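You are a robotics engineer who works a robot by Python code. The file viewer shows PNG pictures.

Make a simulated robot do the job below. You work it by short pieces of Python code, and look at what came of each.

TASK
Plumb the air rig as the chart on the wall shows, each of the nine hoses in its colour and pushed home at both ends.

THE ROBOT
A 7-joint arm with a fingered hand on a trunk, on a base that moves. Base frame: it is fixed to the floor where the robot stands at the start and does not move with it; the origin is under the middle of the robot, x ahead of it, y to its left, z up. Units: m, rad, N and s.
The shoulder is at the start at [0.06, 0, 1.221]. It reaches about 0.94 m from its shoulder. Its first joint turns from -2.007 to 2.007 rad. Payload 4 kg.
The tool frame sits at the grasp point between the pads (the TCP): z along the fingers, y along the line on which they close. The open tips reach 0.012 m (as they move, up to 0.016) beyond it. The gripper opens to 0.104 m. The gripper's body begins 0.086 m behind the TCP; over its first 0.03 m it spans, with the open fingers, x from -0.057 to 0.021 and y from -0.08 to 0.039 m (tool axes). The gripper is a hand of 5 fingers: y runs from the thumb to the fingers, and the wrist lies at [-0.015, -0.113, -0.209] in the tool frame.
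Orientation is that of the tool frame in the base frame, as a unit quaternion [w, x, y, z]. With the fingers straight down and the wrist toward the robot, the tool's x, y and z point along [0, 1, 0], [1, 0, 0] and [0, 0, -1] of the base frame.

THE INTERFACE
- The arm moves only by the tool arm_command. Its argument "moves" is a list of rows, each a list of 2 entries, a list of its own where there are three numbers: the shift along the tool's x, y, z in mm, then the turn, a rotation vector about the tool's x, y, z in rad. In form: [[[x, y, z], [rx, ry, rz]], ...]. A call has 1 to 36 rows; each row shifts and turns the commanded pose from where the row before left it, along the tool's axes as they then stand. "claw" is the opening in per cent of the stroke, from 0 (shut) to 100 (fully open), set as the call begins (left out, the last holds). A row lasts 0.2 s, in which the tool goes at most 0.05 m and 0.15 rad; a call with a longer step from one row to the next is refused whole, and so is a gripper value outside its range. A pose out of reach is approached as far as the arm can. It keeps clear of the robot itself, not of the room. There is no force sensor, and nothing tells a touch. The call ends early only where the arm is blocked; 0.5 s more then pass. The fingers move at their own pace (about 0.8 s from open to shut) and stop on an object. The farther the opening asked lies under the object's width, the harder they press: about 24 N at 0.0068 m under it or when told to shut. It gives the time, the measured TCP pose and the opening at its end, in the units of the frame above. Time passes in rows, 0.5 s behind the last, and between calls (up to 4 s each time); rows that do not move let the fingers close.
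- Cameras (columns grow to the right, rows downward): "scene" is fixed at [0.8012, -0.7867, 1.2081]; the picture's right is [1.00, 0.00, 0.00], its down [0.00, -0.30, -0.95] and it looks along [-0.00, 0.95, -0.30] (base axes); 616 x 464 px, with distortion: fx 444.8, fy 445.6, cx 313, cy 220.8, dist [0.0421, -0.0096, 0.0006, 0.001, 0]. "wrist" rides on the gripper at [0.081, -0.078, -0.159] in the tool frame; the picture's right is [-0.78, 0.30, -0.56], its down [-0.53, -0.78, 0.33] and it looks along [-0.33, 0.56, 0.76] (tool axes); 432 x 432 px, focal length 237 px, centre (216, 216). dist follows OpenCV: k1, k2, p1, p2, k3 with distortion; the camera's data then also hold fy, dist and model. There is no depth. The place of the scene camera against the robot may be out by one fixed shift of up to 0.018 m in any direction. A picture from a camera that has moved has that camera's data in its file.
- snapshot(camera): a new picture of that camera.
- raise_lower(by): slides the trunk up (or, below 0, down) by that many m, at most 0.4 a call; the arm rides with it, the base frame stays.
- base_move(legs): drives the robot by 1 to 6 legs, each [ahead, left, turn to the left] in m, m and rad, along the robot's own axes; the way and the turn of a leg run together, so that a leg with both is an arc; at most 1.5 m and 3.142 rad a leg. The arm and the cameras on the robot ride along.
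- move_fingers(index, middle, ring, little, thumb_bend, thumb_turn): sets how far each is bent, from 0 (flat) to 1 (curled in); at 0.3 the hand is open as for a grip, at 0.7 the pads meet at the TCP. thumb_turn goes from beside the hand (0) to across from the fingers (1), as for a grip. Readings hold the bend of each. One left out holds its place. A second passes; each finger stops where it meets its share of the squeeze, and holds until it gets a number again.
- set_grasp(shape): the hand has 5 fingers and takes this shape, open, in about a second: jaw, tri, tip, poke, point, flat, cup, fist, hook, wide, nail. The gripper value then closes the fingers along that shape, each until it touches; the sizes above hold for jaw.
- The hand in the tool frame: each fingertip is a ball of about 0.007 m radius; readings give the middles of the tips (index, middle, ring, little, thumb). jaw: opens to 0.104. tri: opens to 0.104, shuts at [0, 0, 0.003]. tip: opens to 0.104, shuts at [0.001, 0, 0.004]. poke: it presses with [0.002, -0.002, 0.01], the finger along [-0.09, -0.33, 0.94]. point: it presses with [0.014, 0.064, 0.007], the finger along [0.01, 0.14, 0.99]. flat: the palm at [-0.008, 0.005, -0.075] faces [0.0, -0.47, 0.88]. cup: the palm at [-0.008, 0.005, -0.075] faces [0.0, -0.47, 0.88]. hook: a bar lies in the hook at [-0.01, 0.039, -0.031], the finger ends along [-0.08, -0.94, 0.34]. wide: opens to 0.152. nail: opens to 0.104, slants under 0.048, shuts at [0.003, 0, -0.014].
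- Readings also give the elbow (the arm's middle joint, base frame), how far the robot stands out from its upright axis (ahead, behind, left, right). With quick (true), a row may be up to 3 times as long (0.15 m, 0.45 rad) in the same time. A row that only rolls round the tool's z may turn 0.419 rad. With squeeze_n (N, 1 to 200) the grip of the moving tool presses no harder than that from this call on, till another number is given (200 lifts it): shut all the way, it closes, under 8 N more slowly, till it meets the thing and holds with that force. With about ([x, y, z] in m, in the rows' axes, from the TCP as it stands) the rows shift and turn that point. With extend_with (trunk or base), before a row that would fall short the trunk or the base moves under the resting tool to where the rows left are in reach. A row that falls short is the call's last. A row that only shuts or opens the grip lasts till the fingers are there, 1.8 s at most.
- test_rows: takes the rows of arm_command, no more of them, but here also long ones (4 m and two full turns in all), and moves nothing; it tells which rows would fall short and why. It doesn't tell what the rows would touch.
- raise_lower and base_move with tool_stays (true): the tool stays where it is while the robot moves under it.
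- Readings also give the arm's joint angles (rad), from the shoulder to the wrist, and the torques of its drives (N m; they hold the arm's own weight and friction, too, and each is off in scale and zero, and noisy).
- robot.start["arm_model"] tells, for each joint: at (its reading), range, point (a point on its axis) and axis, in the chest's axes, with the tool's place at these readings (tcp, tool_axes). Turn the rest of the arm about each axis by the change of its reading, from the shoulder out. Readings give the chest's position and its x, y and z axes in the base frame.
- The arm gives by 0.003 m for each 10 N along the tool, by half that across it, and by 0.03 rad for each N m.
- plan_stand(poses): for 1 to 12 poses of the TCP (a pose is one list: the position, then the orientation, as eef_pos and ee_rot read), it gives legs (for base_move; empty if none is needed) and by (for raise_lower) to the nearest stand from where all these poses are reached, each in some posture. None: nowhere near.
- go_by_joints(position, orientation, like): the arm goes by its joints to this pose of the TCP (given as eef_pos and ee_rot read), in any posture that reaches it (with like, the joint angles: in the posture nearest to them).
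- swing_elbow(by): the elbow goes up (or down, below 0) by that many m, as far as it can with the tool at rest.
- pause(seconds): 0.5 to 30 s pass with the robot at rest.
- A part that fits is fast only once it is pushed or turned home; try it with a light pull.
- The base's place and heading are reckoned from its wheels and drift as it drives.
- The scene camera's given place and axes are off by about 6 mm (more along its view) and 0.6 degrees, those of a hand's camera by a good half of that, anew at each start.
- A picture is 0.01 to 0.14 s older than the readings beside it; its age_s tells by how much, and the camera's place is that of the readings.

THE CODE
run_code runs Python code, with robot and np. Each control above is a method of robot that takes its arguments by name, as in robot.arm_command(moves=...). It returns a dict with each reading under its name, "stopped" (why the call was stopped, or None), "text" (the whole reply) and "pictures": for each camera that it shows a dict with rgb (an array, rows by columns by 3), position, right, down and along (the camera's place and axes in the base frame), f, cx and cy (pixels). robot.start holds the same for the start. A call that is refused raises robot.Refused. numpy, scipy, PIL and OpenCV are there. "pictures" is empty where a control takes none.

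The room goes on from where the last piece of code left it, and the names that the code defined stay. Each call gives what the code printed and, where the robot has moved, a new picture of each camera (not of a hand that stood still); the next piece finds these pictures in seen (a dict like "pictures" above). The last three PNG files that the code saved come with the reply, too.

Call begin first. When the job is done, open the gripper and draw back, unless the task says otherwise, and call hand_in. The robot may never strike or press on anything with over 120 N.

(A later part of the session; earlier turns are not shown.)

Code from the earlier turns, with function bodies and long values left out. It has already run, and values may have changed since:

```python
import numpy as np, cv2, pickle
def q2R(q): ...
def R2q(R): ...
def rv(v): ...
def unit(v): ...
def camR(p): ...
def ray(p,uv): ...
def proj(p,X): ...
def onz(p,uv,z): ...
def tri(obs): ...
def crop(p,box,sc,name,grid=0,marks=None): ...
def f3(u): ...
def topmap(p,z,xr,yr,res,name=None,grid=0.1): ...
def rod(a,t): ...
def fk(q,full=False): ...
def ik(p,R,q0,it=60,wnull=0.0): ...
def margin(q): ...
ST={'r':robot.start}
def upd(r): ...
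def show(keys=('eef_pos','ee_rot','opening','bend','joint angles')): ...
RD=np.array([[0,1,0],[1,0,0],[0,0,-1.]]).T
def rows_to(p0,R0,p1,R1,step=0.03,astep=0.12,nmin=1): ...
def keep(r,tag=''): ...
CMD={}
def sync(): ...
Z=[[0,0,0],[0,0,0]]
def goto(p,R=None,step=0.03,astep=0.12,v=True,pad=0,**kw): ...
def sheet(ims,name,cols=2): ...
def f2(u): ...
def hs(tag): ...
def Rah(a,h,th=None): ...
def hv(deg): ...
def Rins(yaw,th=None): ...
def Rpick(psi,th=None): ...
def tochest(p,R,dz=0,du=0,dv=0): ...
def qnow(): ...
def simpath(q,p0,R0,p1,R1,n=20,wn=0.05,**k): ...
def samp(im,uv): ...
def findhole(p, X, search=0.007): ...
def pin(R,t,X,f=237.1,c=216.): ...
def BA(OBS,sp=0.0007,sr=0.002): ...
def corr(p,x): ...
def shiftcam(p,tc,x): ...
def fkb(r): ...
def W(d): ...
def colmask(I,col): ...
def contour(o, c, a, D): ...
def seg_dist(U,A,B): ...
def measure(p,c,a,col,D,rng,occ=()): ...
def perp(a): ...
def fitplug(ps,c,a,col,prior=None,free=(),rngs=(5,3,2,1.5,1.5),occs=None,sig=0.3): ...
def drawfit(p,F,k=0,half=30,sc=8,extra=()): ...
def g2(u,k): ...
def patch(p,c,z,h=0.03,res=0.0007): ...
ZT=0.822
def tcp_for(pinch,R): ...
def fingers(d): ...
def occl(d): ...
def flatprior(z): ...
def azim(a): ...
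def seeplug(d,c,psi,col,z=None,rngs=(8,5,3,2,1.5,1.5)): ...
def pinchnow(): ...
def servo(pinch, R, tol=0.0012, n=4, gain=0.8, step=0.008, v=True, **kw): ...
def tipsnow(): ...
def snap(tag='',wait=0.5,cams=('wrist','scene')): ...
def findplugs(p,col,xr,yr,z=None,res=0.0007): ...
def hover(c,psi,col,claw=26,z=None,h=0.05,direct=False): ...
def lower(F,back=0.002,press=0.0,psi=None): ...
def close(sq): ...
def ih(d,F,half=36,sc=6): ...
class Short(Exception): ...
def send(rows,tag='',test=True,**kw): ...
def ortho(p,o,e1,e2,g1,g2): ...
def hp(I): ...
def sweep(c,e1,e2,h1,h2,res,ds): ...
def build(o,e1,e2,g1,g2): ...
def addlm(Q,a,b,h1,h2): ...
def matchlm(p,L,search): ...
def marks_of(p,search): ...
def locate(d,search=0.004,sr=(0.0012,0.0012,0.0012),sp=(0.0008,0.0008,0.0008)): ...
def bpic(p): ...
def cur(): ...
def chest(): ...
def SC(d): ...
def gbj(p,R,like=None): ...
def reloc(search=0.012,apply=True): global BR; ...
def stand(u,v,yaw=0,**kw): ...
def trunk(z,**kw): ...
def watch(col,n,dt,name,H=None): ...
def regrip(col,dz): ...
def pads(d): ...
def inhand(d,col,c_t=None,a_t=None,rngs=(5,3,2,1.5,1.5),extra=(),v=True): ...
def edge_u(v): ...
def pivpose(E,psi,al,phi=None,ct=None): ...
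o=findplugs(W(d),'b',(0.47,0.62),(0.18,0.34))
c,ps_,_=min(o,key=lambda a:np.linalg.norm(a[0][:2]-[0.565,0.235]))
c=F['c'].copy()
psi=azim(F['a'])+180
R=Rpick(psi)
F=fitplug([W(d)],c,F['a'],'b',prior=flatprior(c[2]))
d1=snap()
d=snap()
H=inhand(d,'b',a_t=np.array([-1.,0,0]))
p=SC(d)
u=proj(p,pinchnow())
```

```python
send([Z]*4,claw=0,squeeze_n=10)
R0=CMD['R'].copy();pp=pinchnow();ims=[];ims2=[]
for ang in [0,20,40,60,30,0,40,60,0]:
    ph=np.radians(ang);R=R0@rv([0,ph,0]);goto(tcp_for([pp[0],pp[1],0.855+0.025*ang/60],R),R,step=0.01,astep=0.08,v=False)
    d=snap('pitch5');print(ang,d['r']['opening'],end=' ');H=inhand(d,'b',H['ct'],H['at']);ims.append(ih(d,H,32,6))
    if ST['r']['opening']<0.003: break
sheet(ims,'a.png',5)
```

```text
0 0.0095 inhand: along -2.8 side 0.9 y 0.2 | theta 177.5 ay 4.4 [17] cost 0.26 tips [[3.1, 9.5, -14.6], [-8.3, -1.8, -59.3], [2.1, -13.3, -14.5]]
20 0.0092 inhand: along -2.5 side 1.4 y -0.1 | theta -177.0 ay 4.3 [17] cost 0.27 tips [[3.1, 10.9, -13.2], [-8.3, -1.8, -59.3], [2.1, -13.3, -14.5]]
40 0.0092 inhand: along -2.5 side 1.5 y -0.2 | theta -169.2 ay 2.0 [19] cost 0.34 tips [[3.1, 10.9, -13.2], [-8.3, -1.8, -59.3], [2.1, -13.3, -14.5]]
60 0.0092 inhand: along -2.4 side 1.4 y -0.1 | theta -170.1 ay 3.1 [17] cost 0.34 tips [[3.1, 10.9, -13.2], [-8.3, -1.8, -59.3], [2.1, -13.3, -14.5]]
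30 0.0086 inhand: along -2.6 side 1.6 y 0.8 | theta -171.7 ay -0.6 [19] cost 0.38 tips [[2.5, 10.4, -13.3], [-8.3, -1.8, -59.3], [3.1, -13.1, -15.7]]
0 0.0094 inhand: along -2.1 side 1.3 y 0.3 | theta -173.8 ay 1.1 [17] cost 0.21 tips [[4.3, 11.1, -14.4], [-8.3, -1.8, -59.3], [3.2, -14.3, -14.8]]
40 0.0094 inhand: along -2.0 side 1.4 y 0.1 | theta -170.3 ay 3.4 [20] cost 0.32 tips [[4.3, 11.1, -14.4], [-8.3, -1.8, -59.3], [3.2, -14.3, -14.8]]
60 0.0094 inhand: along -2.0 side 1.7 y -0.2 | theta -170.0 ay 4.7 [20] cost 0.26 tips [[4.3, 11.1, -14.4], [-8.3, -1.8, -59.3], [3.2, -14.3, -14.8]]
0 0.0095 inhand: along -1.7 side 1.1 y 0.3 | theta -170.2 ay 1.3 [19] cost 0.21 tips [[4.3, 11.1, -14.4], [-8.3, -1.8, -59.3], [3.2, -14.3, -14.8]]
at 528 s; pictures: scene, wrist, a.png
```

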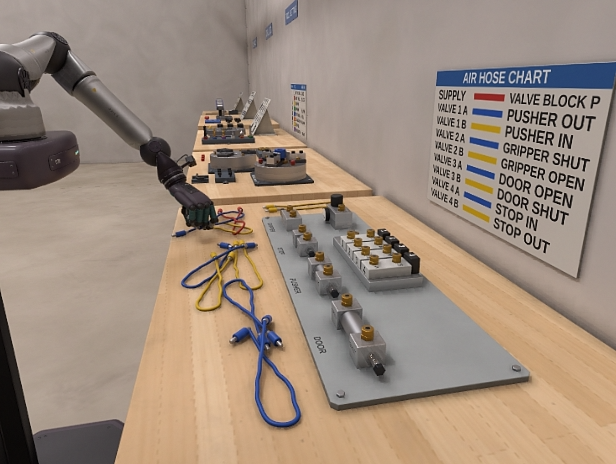

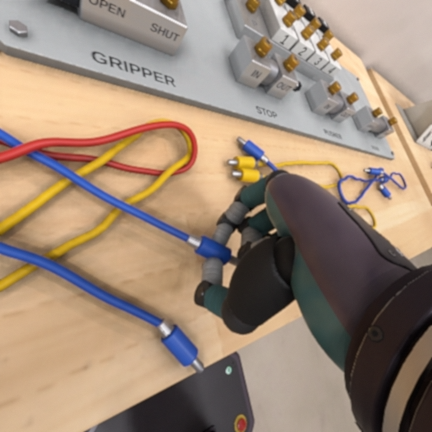

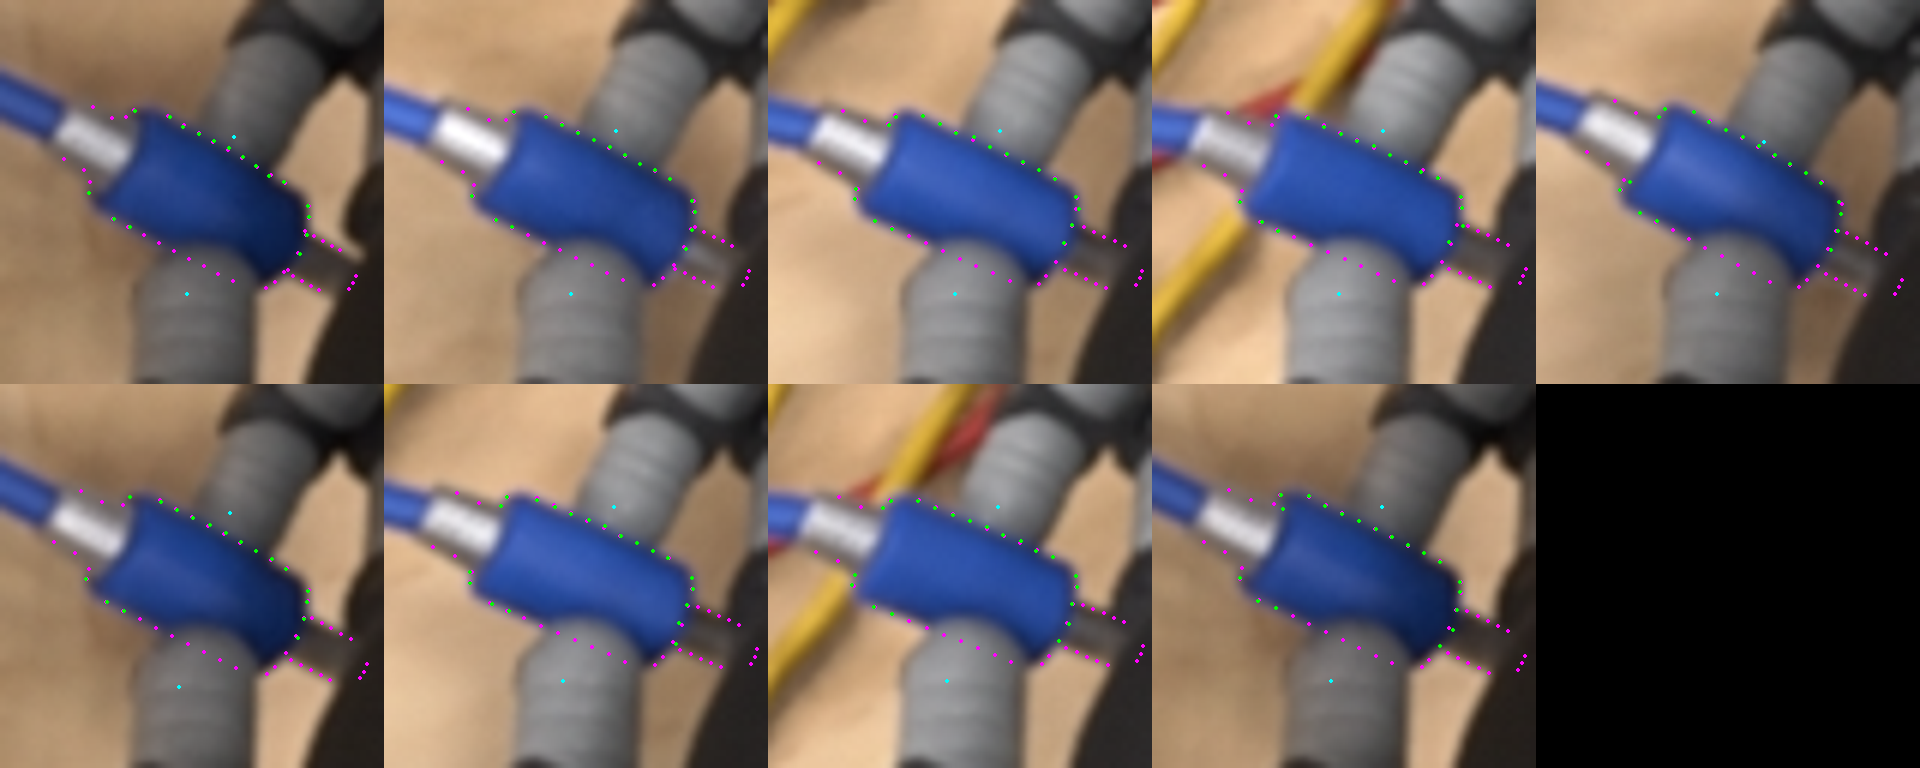

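```python
goto(tcp_for([pp[0],pp[1],ZT+0.009],R0),R0,step=0.008,v=False);send([Z]*6,claw=26);goto(CMD['p']+[0,0,0.10],step=0.015)
q0=qnow();p0,Rc=cur();c0=chest()[0]
for us,vs,zs in [(0.16,0.03,1.22),(0.16,0.2,1.33),(0.25,0.03,1.33),(0.25,0.3,1.33),(0.16,0.45,1.33),(0.25,0.45,1.33)]:
    k=dict(du=us-c0[0],dv=vs-c0[1],dz=zs-c0[2]);qs,e=ik(*tochest(p0,Rc,**k),q0,wnull=0.05)
    for mid in(143,-37):
        q,e1,m1=simpath(qs,p0,Rc,p0,Rpick(mid),**k);q,e,m=simpath(q,p0,Rpick(mid),p0-[0,0,0.1],Rpick(233),**k);print(us,vs,zs,mid,q.round(2),round(max(e,e1),3),round(min(m,m1),2))
```

```text
goto [0.5595 0.217  0.9164] err [0.3 1.1 1. ] [-0.005  0.002  0.001] q [-1.66  1.22 -1.    2.08  0.87  0.36  0.88] open 0.0282
0.16 0.03 1.22 143 [-0.68  1.29 -0.51  1.55 -1.98 -1.22  0.14] 0.0 0.36
0.16 0.03 1.22 -37 [-0.95  1.52 -0.92  1.56  1.54  1.56  3.  ] 0.062 0.0
0.16 0.2 1.33 143 [-0.41  1.64 -0.65  1.4  -1.88 -1.28 -0.2 ] 0.0 0.41
0.16 0.2 1.33 -37 [-0.49  1.71 -0.76  1.4   1.39  1.38  2.91] 0.0 0.09
0.25 0.03 1.33 143 [-0.79  1.54 -0.45  1.62 -1.67 -1.09 -0.09] 0.0 0.23
0.25 0.03 1.33 -37 [-0.86  1.57 -0.52  1.62  1.55  1.17  3.  ] 0.013 0.0
0.25 0.3 1.33 143 [-0.25  1.66 -0.67  1.62 -1.88 -1.19 -0.55] 0.0 0.25
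0.25 0.3 1.33 -37 [-0.32  1.72 -0.75  1.62  1.35  1.27  2.57] 0.0 0.26
0.16 0.45 1.33 143 [ 0.09  1.81 -0.92  1.05 -2.   -1.47 -0.42] 0.0 0.54
0.16 0.45 1.33 -37 [ 0.08  1.82 -0.94  1.05  1.16  1.48  2.72] 0.0 0.28
0.25 0.45 1.33 143 [ 0.06  1.79 -0.88  1.36 -1.97 -1.33 -0.65] 0.0 0.42
0.25 0.45 1.33 -37 [ 0.05  1.79 -0.89  1.36  1.19  1.34  2.49] 0.0 0.41
at 534 s; pictures: scene, wrist
```

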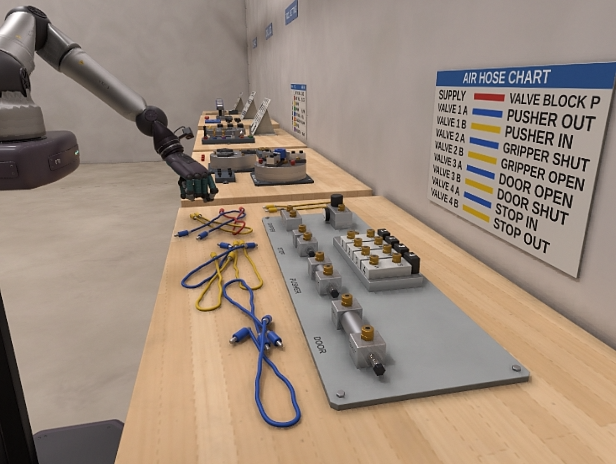

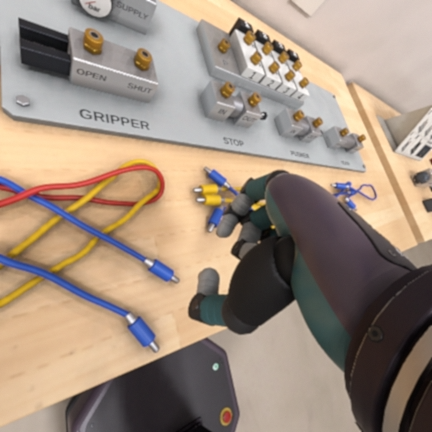

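```python
goto([0.57,0.22,0.95],Rpick(143))
F=hover((0.556,0.218),233,'b',claw=26,h=0.06)
sheet([ih(F['d'],F,45,7)],'a.png')
```

```text
goto [0.57 0.22 0.95] err [ 0.5  3.8 -1.2] [-0.006  0.007 -0.003] q [-0.37  0.66 -0.05  2.22 -0.93 -0.46  0.39] open 0.0282
goto [0.5781 0.2485 0.8748] err [-0.4  3.1 -1.5] [-0.003  0.003 -0.   ] q [-0.4   1.08 -0.06  1.54 -2.45 -1.03  0.48] open 0.0282
plug [0.5649 0.2254 0.8292] psi -127.2 az -0.02 [29] cost 0.17
at 542 s; pictures: scene, wrist, a.png
```

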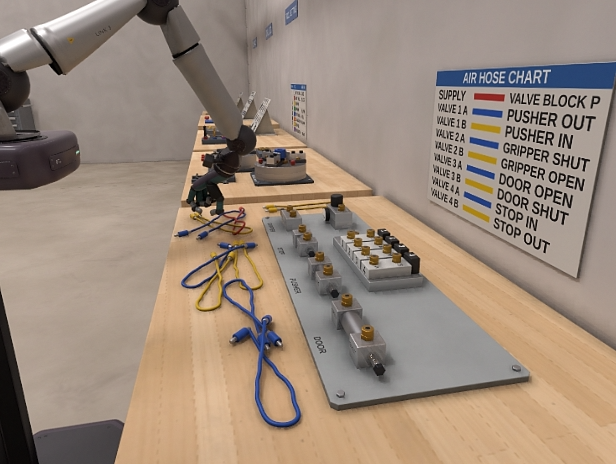

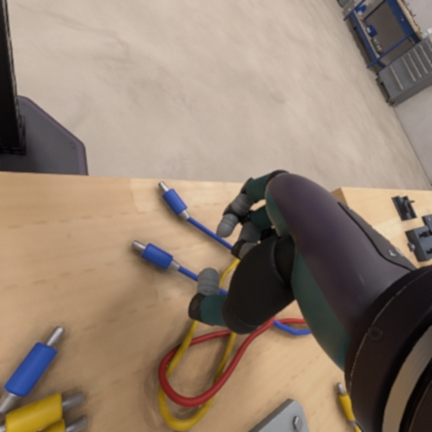

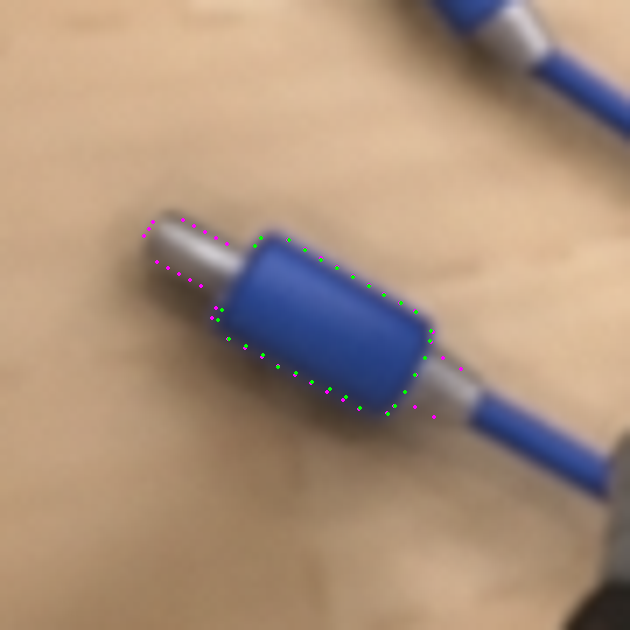

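```python
F2=lower(F,back=0.005,press=0.0012)
close(5);goto(CMD['p']+[0,0,0.04],step=0.008,v=False);send([Z]*3,claw=0,squeeze_n=10)
ims=[];ims2=[]
def look(lbl,col='b',half=40):
    global H
    d=snap(lbl);print(lbl,d['r']['opening'],d['r']['bend'],'ring',np.round(np.array(d['r']['fingertips'][2])*1000),end=' ');H=inhand(d,col,*((H['ct'],H['at']) if H else ()))
    ims.append(ih(d,H,half,5));p=SC(d);u=proj(p,pinchnow());ims2.append(crop(p,(u[0]-30,u[1]-35,u[0]+36,u[1]+25),6,None));return d
H=None;look('held')
for k in range(4):
    upd(robot.move_fingers(middle=0.3,ring=0.3));look('open%d'%k)
    if H['n'][0]<5: break
sheet(ims+ims2,'a.png',len(ims))
```

```text
servo [0.568  0.2294 0.8374] err [ 1.2 -0.4 -0.5] [-0.003  0.003  0.004] tries 1 open 0.0282
plug [0.5645 0.2248 0.8293] psi -125.9 az 0.01 [26] cost 0.37
tips z 0.0062 0.0065 mid-g [ 0.4  0.6 -1. ]
closed 0.0092 [0.003, 0.0105, -0.0132] [0.0036, -0.0139, -0.0146]
held 0.0079 [0.74, 1.0, 1.0, 1.0, 0.5, 1.0] ring [-25.  -4. -64.] inhand: along 3.8 side -1.9 y 0.8 | theta 0.5 ay -2.4 [19] cost 0.32 tips [[4.0, 9.8, -13.1], [-7.9, -2.8, -58.4], [3.6, -13.9, -14.6]]
open0 0.0093 [0.74, 0.92, 0.94, 1.0, 0.5, 1.0] ring [-27.  -5. -55.] inhand: along 3.8 side -1.6 y 0.9 | theta -2.5 ay -4.4 [18] cost 0.43 tips [[4.0, 9.8, -13.1], [-9.7, -1.5, -45.9], [3.6, -13.9, -14.6]]
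open1 0.0093 [0.74, 0.84, 0.87, 1.0, 0.5, 1.0] ring [-26.  -3. -43.] inhand: along 3.7 side -1.7 y 0.9 | theta 0.1 ay -2.9 [18] cost 0.35 tips [[4.0, 9.8, -13.1], [-10.2, 1.6, -32.1], [3.6, -13.9, -14.6]]
open2 0.0093 [0.74, 0.76, 0.82, 1.0, 0.5, 1.0] ring [-26.   2. -35.] inhand: along 3.9 side -1.9 y 0.7 | theta -3.0 ay -4.7 [19] cost 0.45 tips [[4.0, 9.8, -13.1], [-12.3, 10.7, -21.7], [3.6, -13.9, -14.6]]
open3 0.0094 [0.73, 0.68, 0.76, 1.0, 1.0, 1.0] ring [-28.  10. -25.] inhand: along 5.1 side -2.0 y -0.1 | theta 0.9 ay -3.0 [20] cost 0.27 tips [[3.6, 12.2, -13.0], [-10.8, 23.2, -12.3], [2.8, -10.4, -14.2]]
at 559 s; pictures: scene, wrist, a.png
```

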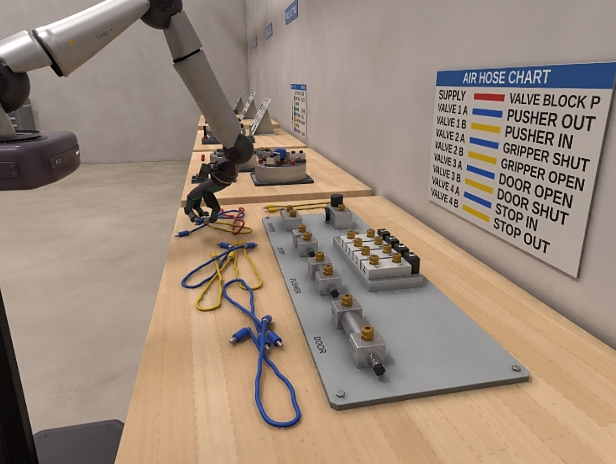

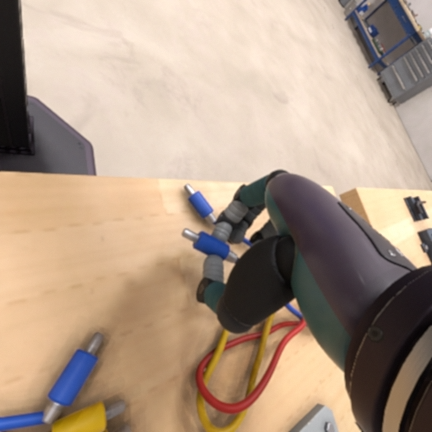

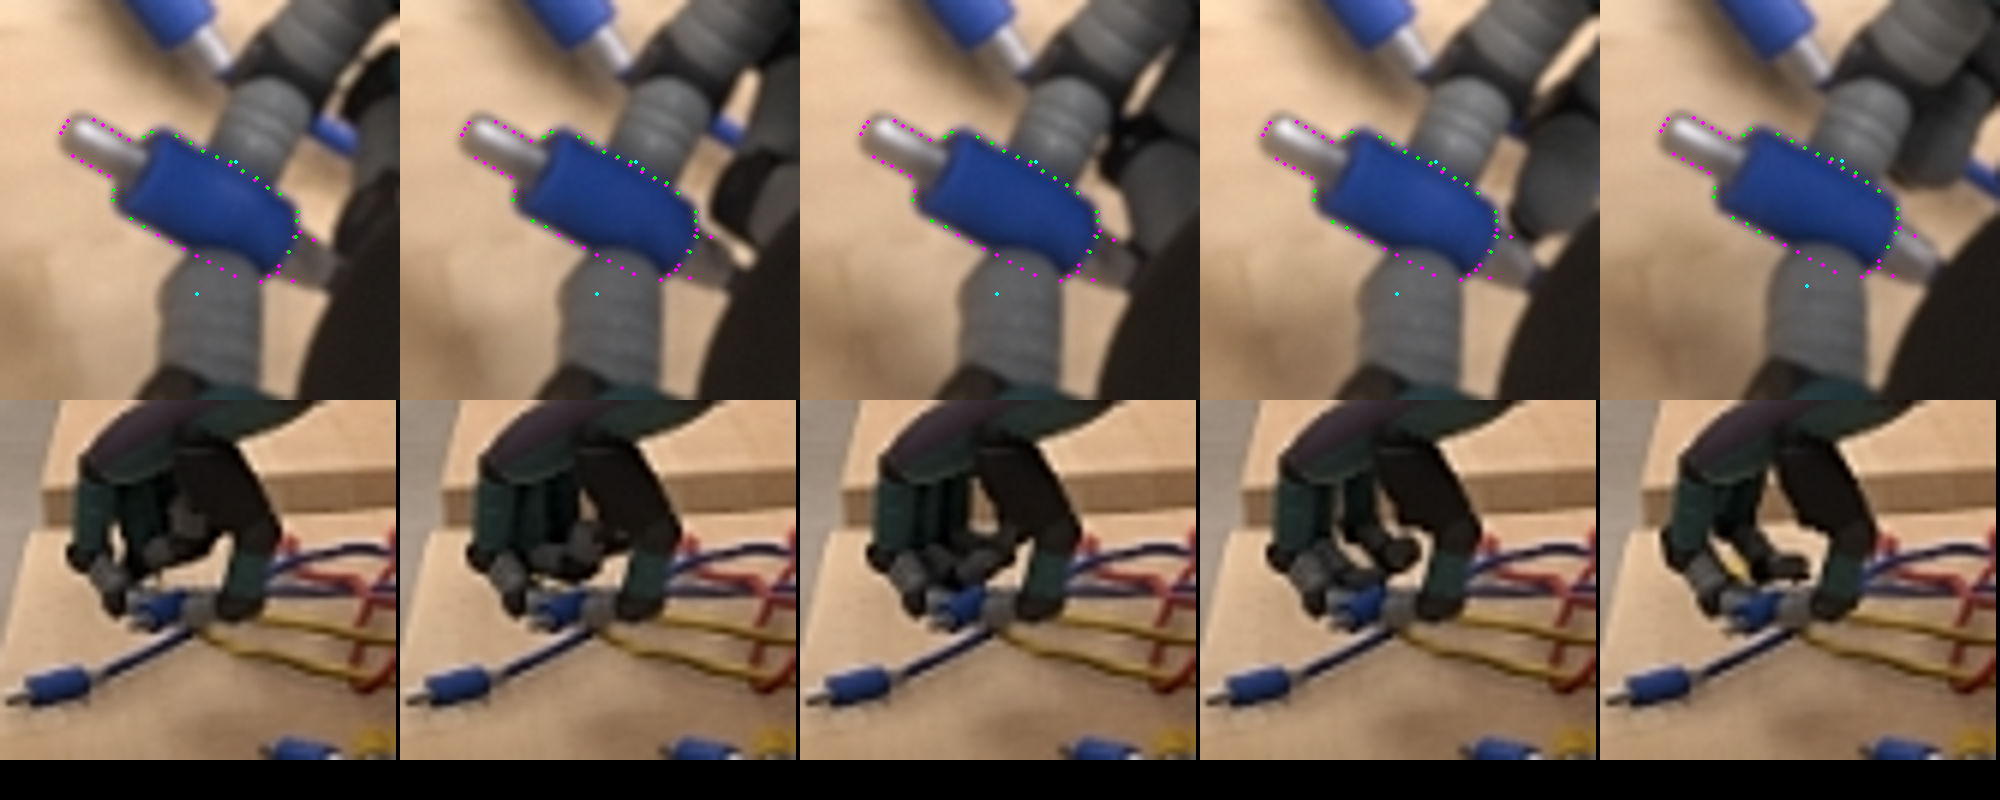

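```python
ims=[];ims2=[]
for k,(m,r_) in enumerate([(0.5,0.4),(0.55,0.5),(0.6,0.6),(0.62,0.68)]):
    upd(robot.move_fingers(middle=m,ring=r_));print(ST['r']['bend'],np.round(np.array(ST['r']['fingertips'])*1000).tolist())
look('ready')
for r_ in [0.75,0.8,0.85,0.9]:
    upd(robot.move_fingers(ring=r_));look('ring%.2f'%r_)
    if H['n'][0]<5: break
sheet(ims+ims2,'a.png',len(ims))
```

```text
[0.73, 0.68, 0.71, 1.0, 1.0, 1.0] [[4.0, 12.0, -13.0], [-11.0, 22.0, -8.0], [-27.0, 17.0, -18.0], [-37.0, -5.0, -71.0], [3.0, -10.0, -14.0]]
[0.73, 0.68, 0.71, 1.0, 1.0, 1.0] [[4.0, 12.0, -13.0], [-11.0, 17.0, -4.0], [-27.0, 17.0, -14.0], [-37.0, -5.0, -71.0], [3.0, -10.0, -14.0]]
[0.73, 0.69, 0.72, 1.0, 1.0, 1.0] [[4.0, 12.0, -13.0], [-11.0, 15.0, -2.0], [-28.0, 11.0, -13.0], [-37.0, -5.0, -71.0], [3.0, -10.0, -14.0]]
[0.73, 0.67, 0.73, 1.0, 1.0, 1.0] [[4.0, 12.0, -13.0], [-11.0, 15.0, 1.0], [-27.0, 6.0, -11.0], [-37.0, -5.0, -71.0], [4.0, -12.0, -15.0]]
ready 0.0093 [0.73, 0.67, 0.73, 1.0, 1.0, 1.0] ring [-27.   6. -11.] inhand: along 4.8 side -2.3 y 0.8 | theta -0.3 ay 0.9 [19] cost 0.30 tips [[3.6, 12.2, -13.0], [-11.2, 14.9, 1.4], [4.0, -12.1, -15.1]]
ring0.75 0.0093 [0.73, 0.63, 0.74, 1.0, 1.0, 1.0] ring [-27.   3.  -9.] inhand: along 5.0 side -3.0 y 0.7 | theta -2.5 ay 3.7 [20] cost 0.40 tips [[3.6, 12.2, -13.0], [-10.7, 17.2, 3.2], [4.0, -12.1, -15.1]]
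ring0.80 0.0094 [0.73, 0.62, 0.75, 1.0, 1.0, 1.0] ring [-26.   1. -11.] inhand: along 4.9 side -3.1 y 1.2 | theta -2.9 ay 5.1 [20] cost 0.66 tips [[4.3, 11.8, -12.6], [-11.8, 18.1, 3.8], [4.1, -11.9, -14.4]]
ring0.85 0.0094 [0.73, 0.62, 0.75, 1.0, 1.0, 1.0] ring [-26.  -1. -12.] inhand: along 3.9 side -2.7 y 2.0 | theta 2.3 ay 8.0 [17] cost 0.57 tips [[4.3, 11.8, -12.6], [-11.8, 18.1, 3.8], [4.1, -12.4, -14.0]]
ring0.90 0.0094 [0.74, 0.62, 0.75, 1.0, 1.0, 1.0] ring [-26.  -1. -12.] inhand: along 4.9 side -2.7 y 1.2 | theta -4.5 ay 4.8 [20] cost 0.34 tips [[4.3, 11.8, -12.6], [-11.8, 18.1, 3.8], [3.9, -13.2, -14.0]]
at 570 s; pictures: scene, wrist, a.png
```

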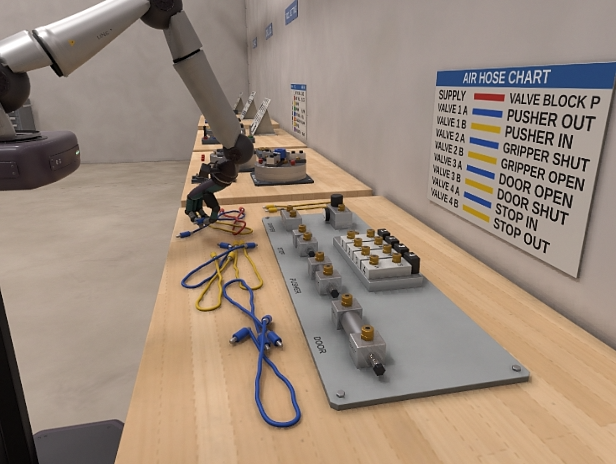

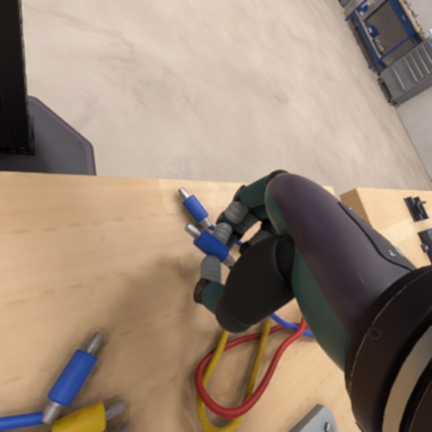

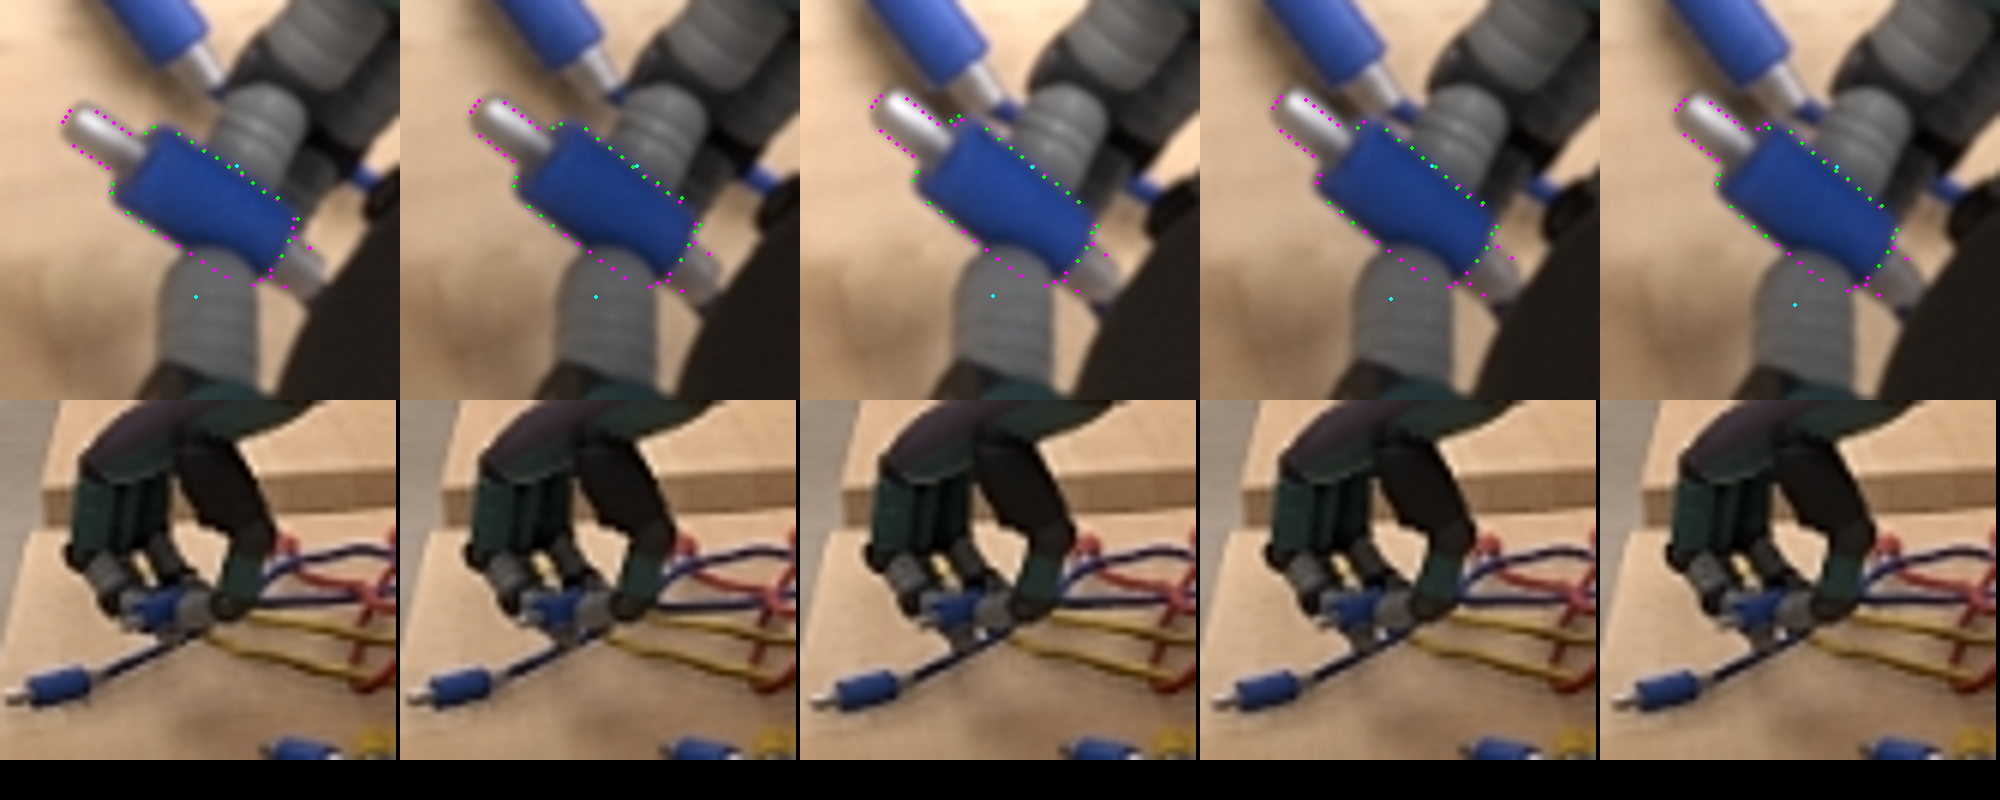

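```python
ims=[];ims2=[]
for k in range(5):
    upd(robot.move_fingers(middle=0.6,ring=0.3));print(ST['r']['bend'],np.round(np.array(ST['r']['fingertips'])*1000).tolist())
look('ready')
for m in [0.72,0.76,0.8,0.84]:
    upd(robot.move_fingers(middle=m));look('mid%.2f'%m)
    if H['n'][0]<5: break
sheet(ims+ims2,'a.png',len(ims))
```

```text
[0.74, 0.6, 0.67, 1.0, 1.0, 1.0] [[4.0, 12.0, -13.0], [-11.0, 20.0, 3.0], [-27.0, 15.0, -5.0], [-37.0, -5.0, -71.0], [2.0, -12.0, -14.0]]
[0.74, 0.6, 0.5, 1.0, 1.0, 1.0] [[4.0, 12.0, -13.0], [-11.0, 20.0, 3.0], [-27.0, 34.0, 2.0], [-37.0, -5.0, -71.0], [2.0, -12.0, -14.0]]
[0.74, 0.6, 0.37, 1.0, 0.99, 1.0] [[4.0, 12.0, -13.0], [-11.0, 20.0, 3.0], [-27.0, 51.0, -0.0], [-37.0, -5.0, -71.0], [2.0, -13.0, -14.0]]
[0.74, 0.6, 0.34, 1.0, 0.5, 1.0] [[5.0, 10.0, -12.0], [-11.0, 20.0, 3.0], [-27.0, 55.0, -0.0], [-37.0, -5.0, -71.0], [2.0, -13.0, -14.0]]
[0.74, 0.6, 0.32, 1.0, 0.5, 1.0] [[5.0, 10.0, -12.0], [-11.0, 20.0, 3.0], [-27.0, 57.0, 0.0], [-37.0, -5.0, -71.0], [2.0, -14.0, -15.0]]
ready 0.0094 [0.74, 0.6, 0.32, 1.0, 1.0, 1.0] ring [-27.  57.   0.] inhand: along 4.7 side -3.3 y 0.2 | theta -0.1 ay -2.1 [20] cost 0.29 tips [[4.9, 12.0, -11.7], [-10.8, 20.0, 3.4], [2.8, -13.2, -14.3]]
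mid0.72 0.0094 [0.73, 0.7, 0.3, 1.0, 1.0, 1.0] ring [-26.  58.  -0.] inhand: along 4.5 side -3.4 y -0.2 | theta 0.3 ay -1.4 [20] cost 0.30 tips [[4.9, 12.0, -11.7], [-10.4, 9.2, 3.5], [2.7, -11.4, -13.5]]
mid0.76 0.0094 [0.73, 0.74, 0.3, 1.0, 1.0, 1.0] ring [-26.  58.  -0.] inhand: along 4.5 side -3.2 y 0.0 | theta 0.4 ay -2.9 [19] cost 0.29 tips [[4.9, 12.0, -11.7], [-10.4, -1.0, -2.4], [2.7, -11.4, -13.5]]
mid0.80 0.0094 [0.73, 0.75, 0.3, 1.0, 1.0, 1.0] ring [-26.  58.  -0.] inhand: along 5.1 side -3.8 y 0.3 | theta 0.8 ay -2.3 [19] cost 0.36 tips [[5.0, 11.9, -11.8], [-8.4, -3.3, -4.0], [2.7, -11.4, -13.5]]
mid0.84 0.0099 [0.73, 0.76, 0.3, 1.0, 1.0, 1.0] ring [-26.  58.  -0.] inhand: along 5.1 side -4.5 y 0.2 | theta 3.0 ay -2.0 [20] cost 0.41 tips [[5.2, 13.1, -10.7], [-10.4, -4.1, -5.1], [2.7, -11.4, -14.6]]
at 581 s; pictures: scene, wrist, a.png
```

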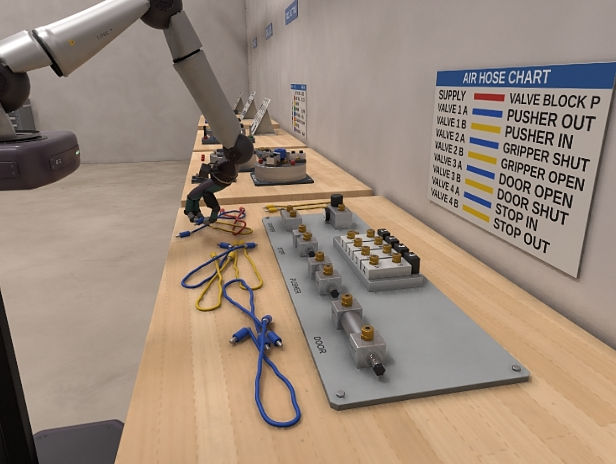

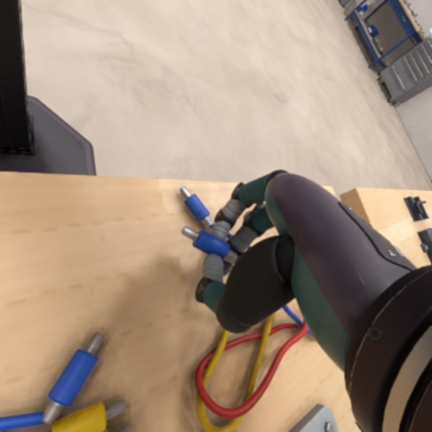

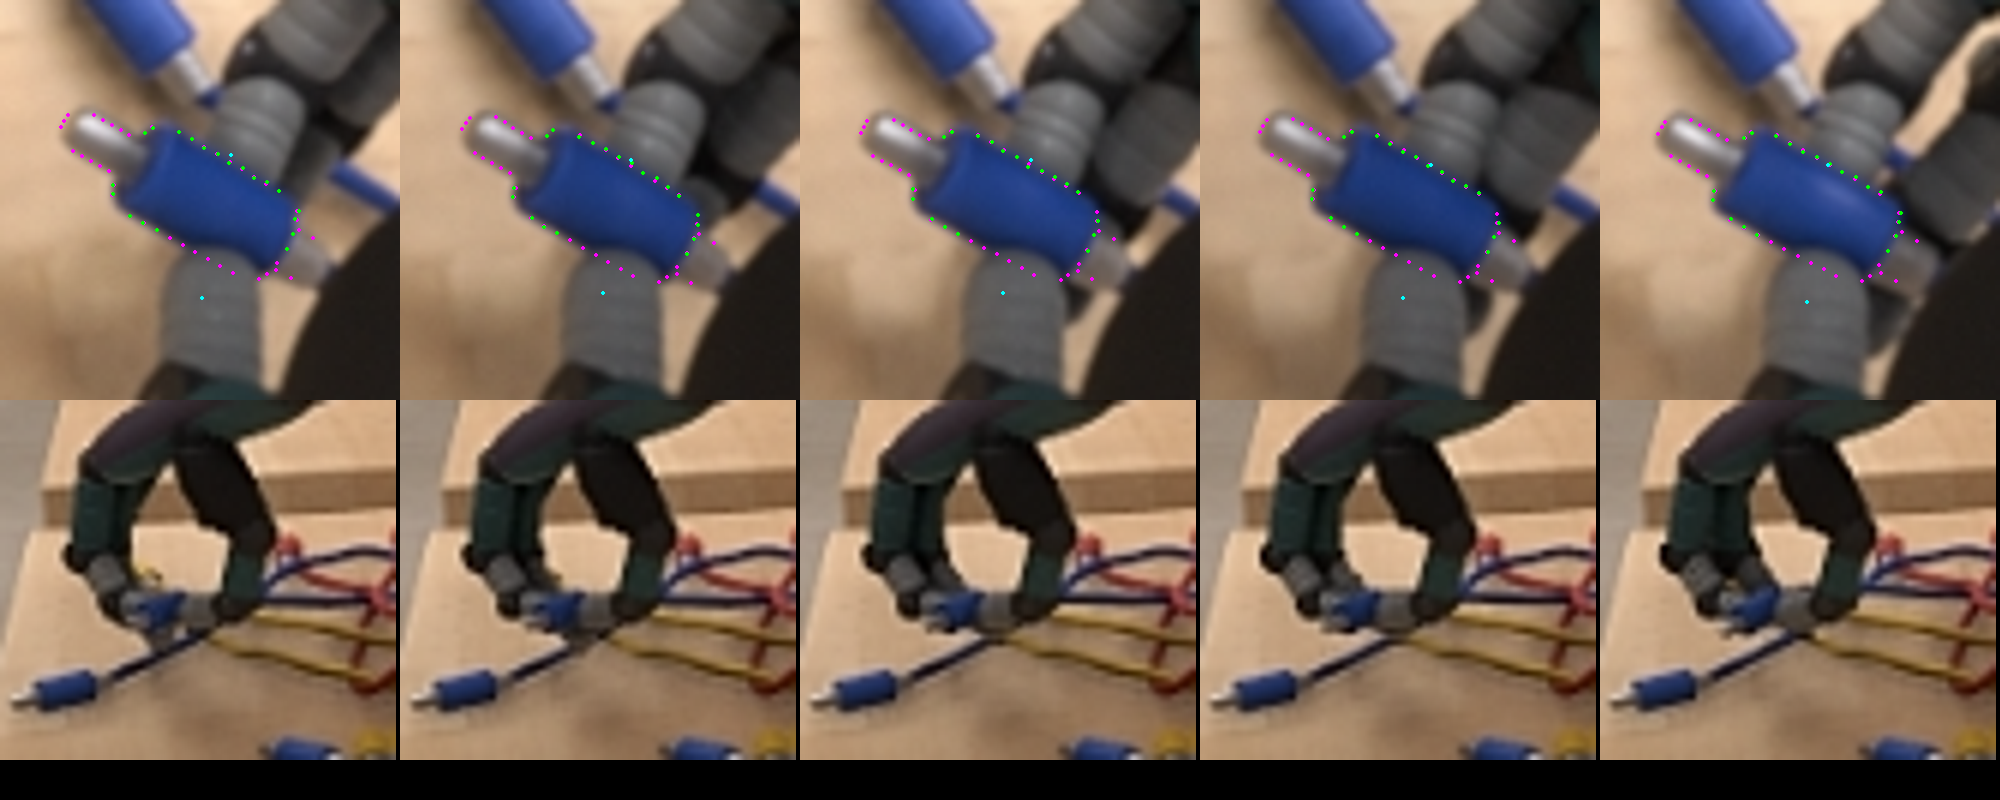

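```python
ims=[];ims2=[]
for k in range(3):
    upd(robot.move_fingers(middle=0.68,ring=0.68));print(ST['r']['bend'],np.round(np.array(ST['r']['fingertips'])*1000).tolist())
look('ready')
for r_ in [0.76,0.82,0.88,0.95]:
    upd(robot.move_fingers(ring=r_));look('ring%.2f'%r_)
    if H['n'][0]<5: break
sheet(ims+ims2,'a.png',len(ims))
```

```text
[0.73, 0.71, 0.45, 1.0, 1.0, 1.0] [[5.0, 13.0, -11.0], [-13.0, 7.0, 2.0], [-31.0, 38.0, 2.0], [-37.0, -5.0, -71.0], [3.0, -11.0, -15.0]]
[0.73, 0.68, 0.58, 1.0, 1.0, 1.0] [[5.0, 13.0, -11.0], [-11.0, 9.0, 4.0], [-29.0, 21.0, 2.0], [-37.0, -5.0, -71.0], [3.0, -11.0, -15.0]]
[0.73, 0.68, 0.67, 1.0, 1.0, 1.0] [[5.0, 13.0, -11.0], [-11.0, 9.0, 4.0], [-28.0, 12.0, 0.0], [-37.0, -5.0, -71.0], [3.0, -11.0, -15.0]]
ready 0.01 [0.73, 0.68, 0.67, 1.0, 1.0, 1.0] ring [-28.  11.  -0.] inhand: along 4.5 side -4.0 y 0.8 | theta 2.6 ay -0.3 [19] cost 0.35 tips [[5.2, 13.1, -10.7], [-11.1, 9.1, 4.3], [2.7, -11.4, -14.6]]
ring0.76 0.01 [0.73, 0.68, 0.73, 1.0, 1.0, 1.0] ring [-26.   0.  -5.] inhand: along 5.0 side -3.8 y 0.8 | theta -0.2 ay -0.0 [20] cost 0.31 tips [[5.2, 13.1, -10.7], [-11.1, 9.1, 4.3], [2.7, -11.4, -14.6]]
ring0.82 0.0101 [0.73, 0.68, 0.76, 1.0, 1.0, 1.0] ring [-26.  -6. -10.] inhand: along 4.8 side -3.2 y 0.7 | theta 0.2 ay 0.3 [20] cost 0.58 tips [[5.2, 13.1, -10.7], [-11.1, 9.1, 4.3], [3.4, -10.7, -15.0]]
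ring0.88 0.0101 [0.73, 0.68, 0.78, 1.0, 1.0, 1.0] ring [-26.  -9. -13.] inhand: along 3.8 side -3.7 y 1.4 | theta 5.2 ay 4.7 [20] cost 0.58 tips [[5.2, 13.1, -10.7], [-11.1, 9.1, 4.3], [4.2, -11.9, -15.2]]
ring0.95 0.0101 [0.73, 0.68, 0.79, 1.0, 1.0, 1.0] ring [-25. -13. -15.] inhand: along 3.4 side -3.9 y 1.4 | theta 8.1 ay 5.1 [19] cost 0.45 tips [[5.2, 13.1, -10.7], [-11.1, 9.1, 4.3], [4.2, -11.9, -15.2]]
at 592 s; pictures: scene, wrist, a.png
```

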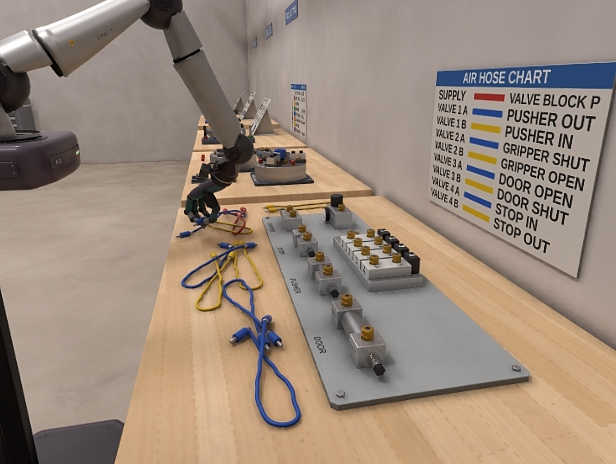

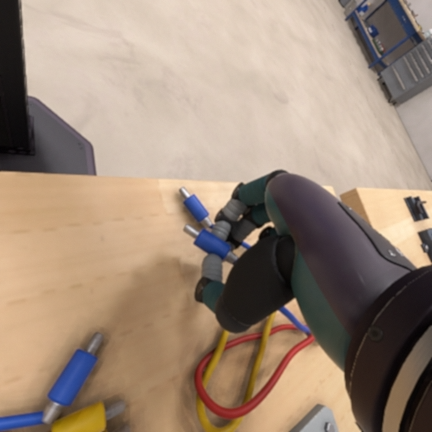

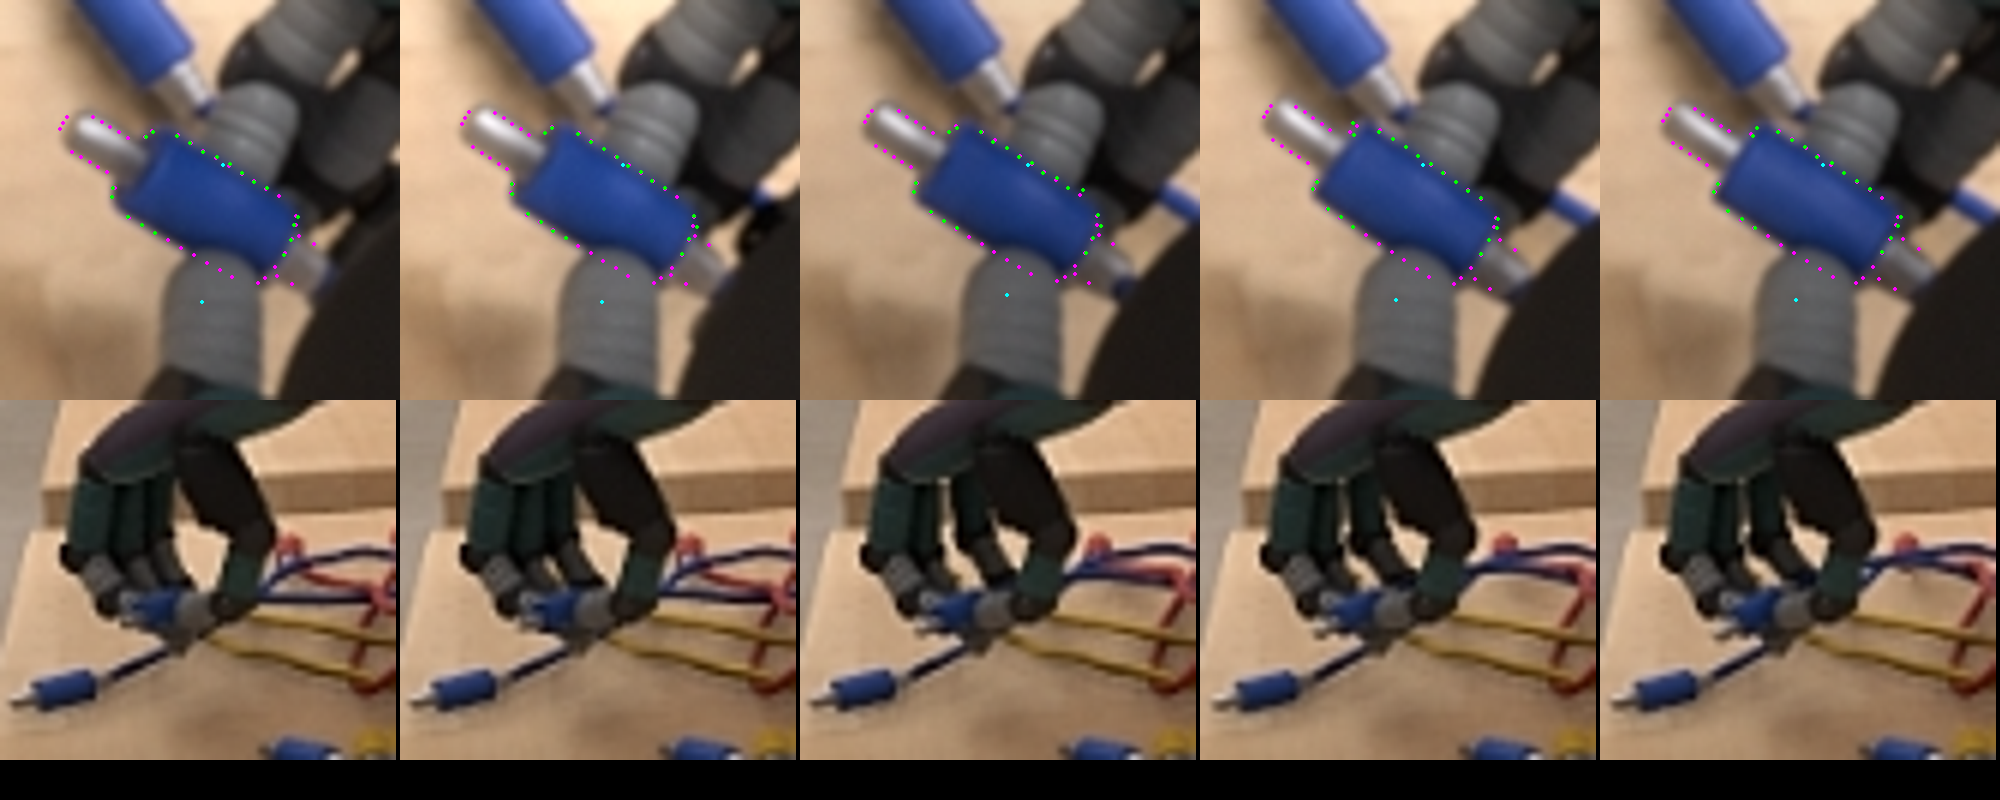

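```python
ims=[];ims2=[]
for k in range(5):
    upd(robot.move_fingers(ring=1.0));upd(robot.move_fingers(ring=1.0));look('ring%d'%k)
    if H['n'][0]<5: break
sheet(ims+ims2,'a.png',len(ims))
```

```text
ring0 0.0056 [0.74, 0.68, 0.89, 1.0, 1.0, 1.0] ring [-23. -24. -38.] inhand: along -8.9 side 2.0 y -0.5 | theta 6.7 ay 0.4 [2] cost 0.34 tips [[5.1, 9.8, -11.6], [-11.1, 9.1, 4.3], [3.4, -10.2, -15.6]]
at 599 s; pictures: scene, wrist, a.png
```

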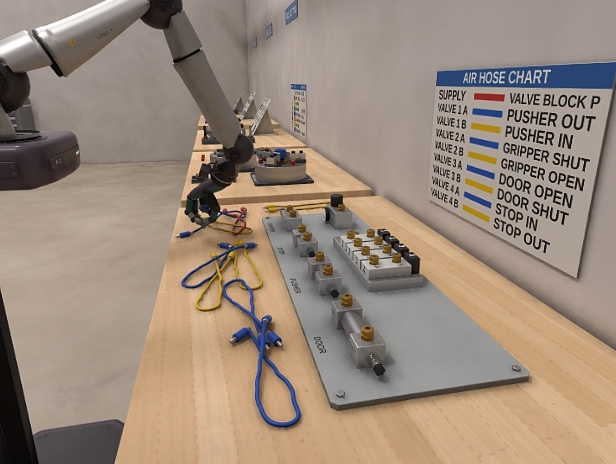

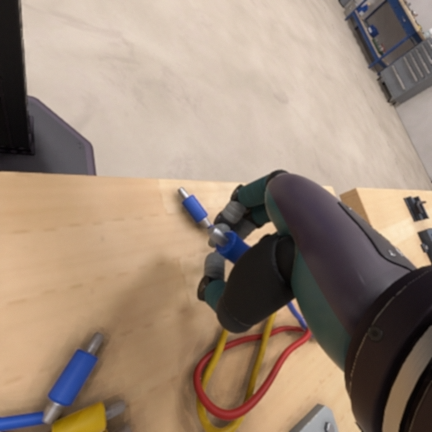

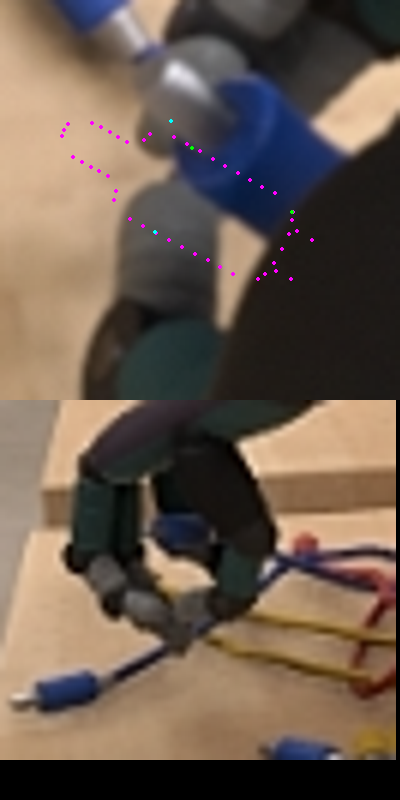

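```python
goto(CMD['p']*[1,1,0]+[0,0,0.848],step=0.005)
for k in range(4):
    upd(robot.move_fingers(index=0.5,middle=0.5,ring=0.45,thumb_bend=0.45));print(ST['r']['bend'],np.round(np.array(ST['r']['fingertips'])*1000).tolist())
d1=snap()
goto(CMD['p']+[0,0,0.07],step=0.01);d=snap()
sheet([crop(d1['wrist'],(100,130,340,400),3,None),crop(d['wrist'],(100,130,340,400),3,None)],'a.png')
```

```text
goto [0.5677 0.2292 0.848 ] err [-0.4  2.6  0.1] [-0.003  0.003  0.005] q [-0.36  1.12 -0.06  1.57 -2.44 -0.99  0.42] open 0.0056
[0.71, 0.58, 0.82, 1.0, 0.53, 1.0] [[6.0, 16.0, -6.0], [-11.0, 24.0, 3.0], [-26.0, -13.0, -26.0], [-37.0, -5.0, -71.0], [0.0, -22.0, -1.0]]
[0.6, 0.5, 0.72, 1.0, 0.45, 1.0] [[6.0, 24.0, 0.0], [-10.0, 34.0, 4.0], [-26.0, 8.0, -7.0], [-37.0, -5.0, -71.0], [-3.0, -41.0, 2.0]]
[0.5, 0.5, 0.48, 1.0, 0.45, 1.0] [[6.0, 32.0, 4.0], [-10.0, 34.0, 4.0], [-28.0, 37.0, 0.0], [-37.0, -5.0, -71.0], [-4.0, -41.0, 4.0]]
[0.5, 0.5, 0.45, 1.0, 0.46, 1.0] [[6.0, 33.0, 5.0], [-10.0, 34.0, 4.0], [-28.0, 40.0, 0.0], [-37.0, -5.0, -71.0], [-4.0, -40.0, 4.0]]
goto [0.5677 0.2292 0.918 ] err [ 1.7  0.4 -1.9] [ 0.    -0.     0.002] q [-0.39  0.95 -0.09  1.64 -2.46 -1.08  0.47] open 0.0586
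at 608 s; pictures: scene, wrist, a.png
```

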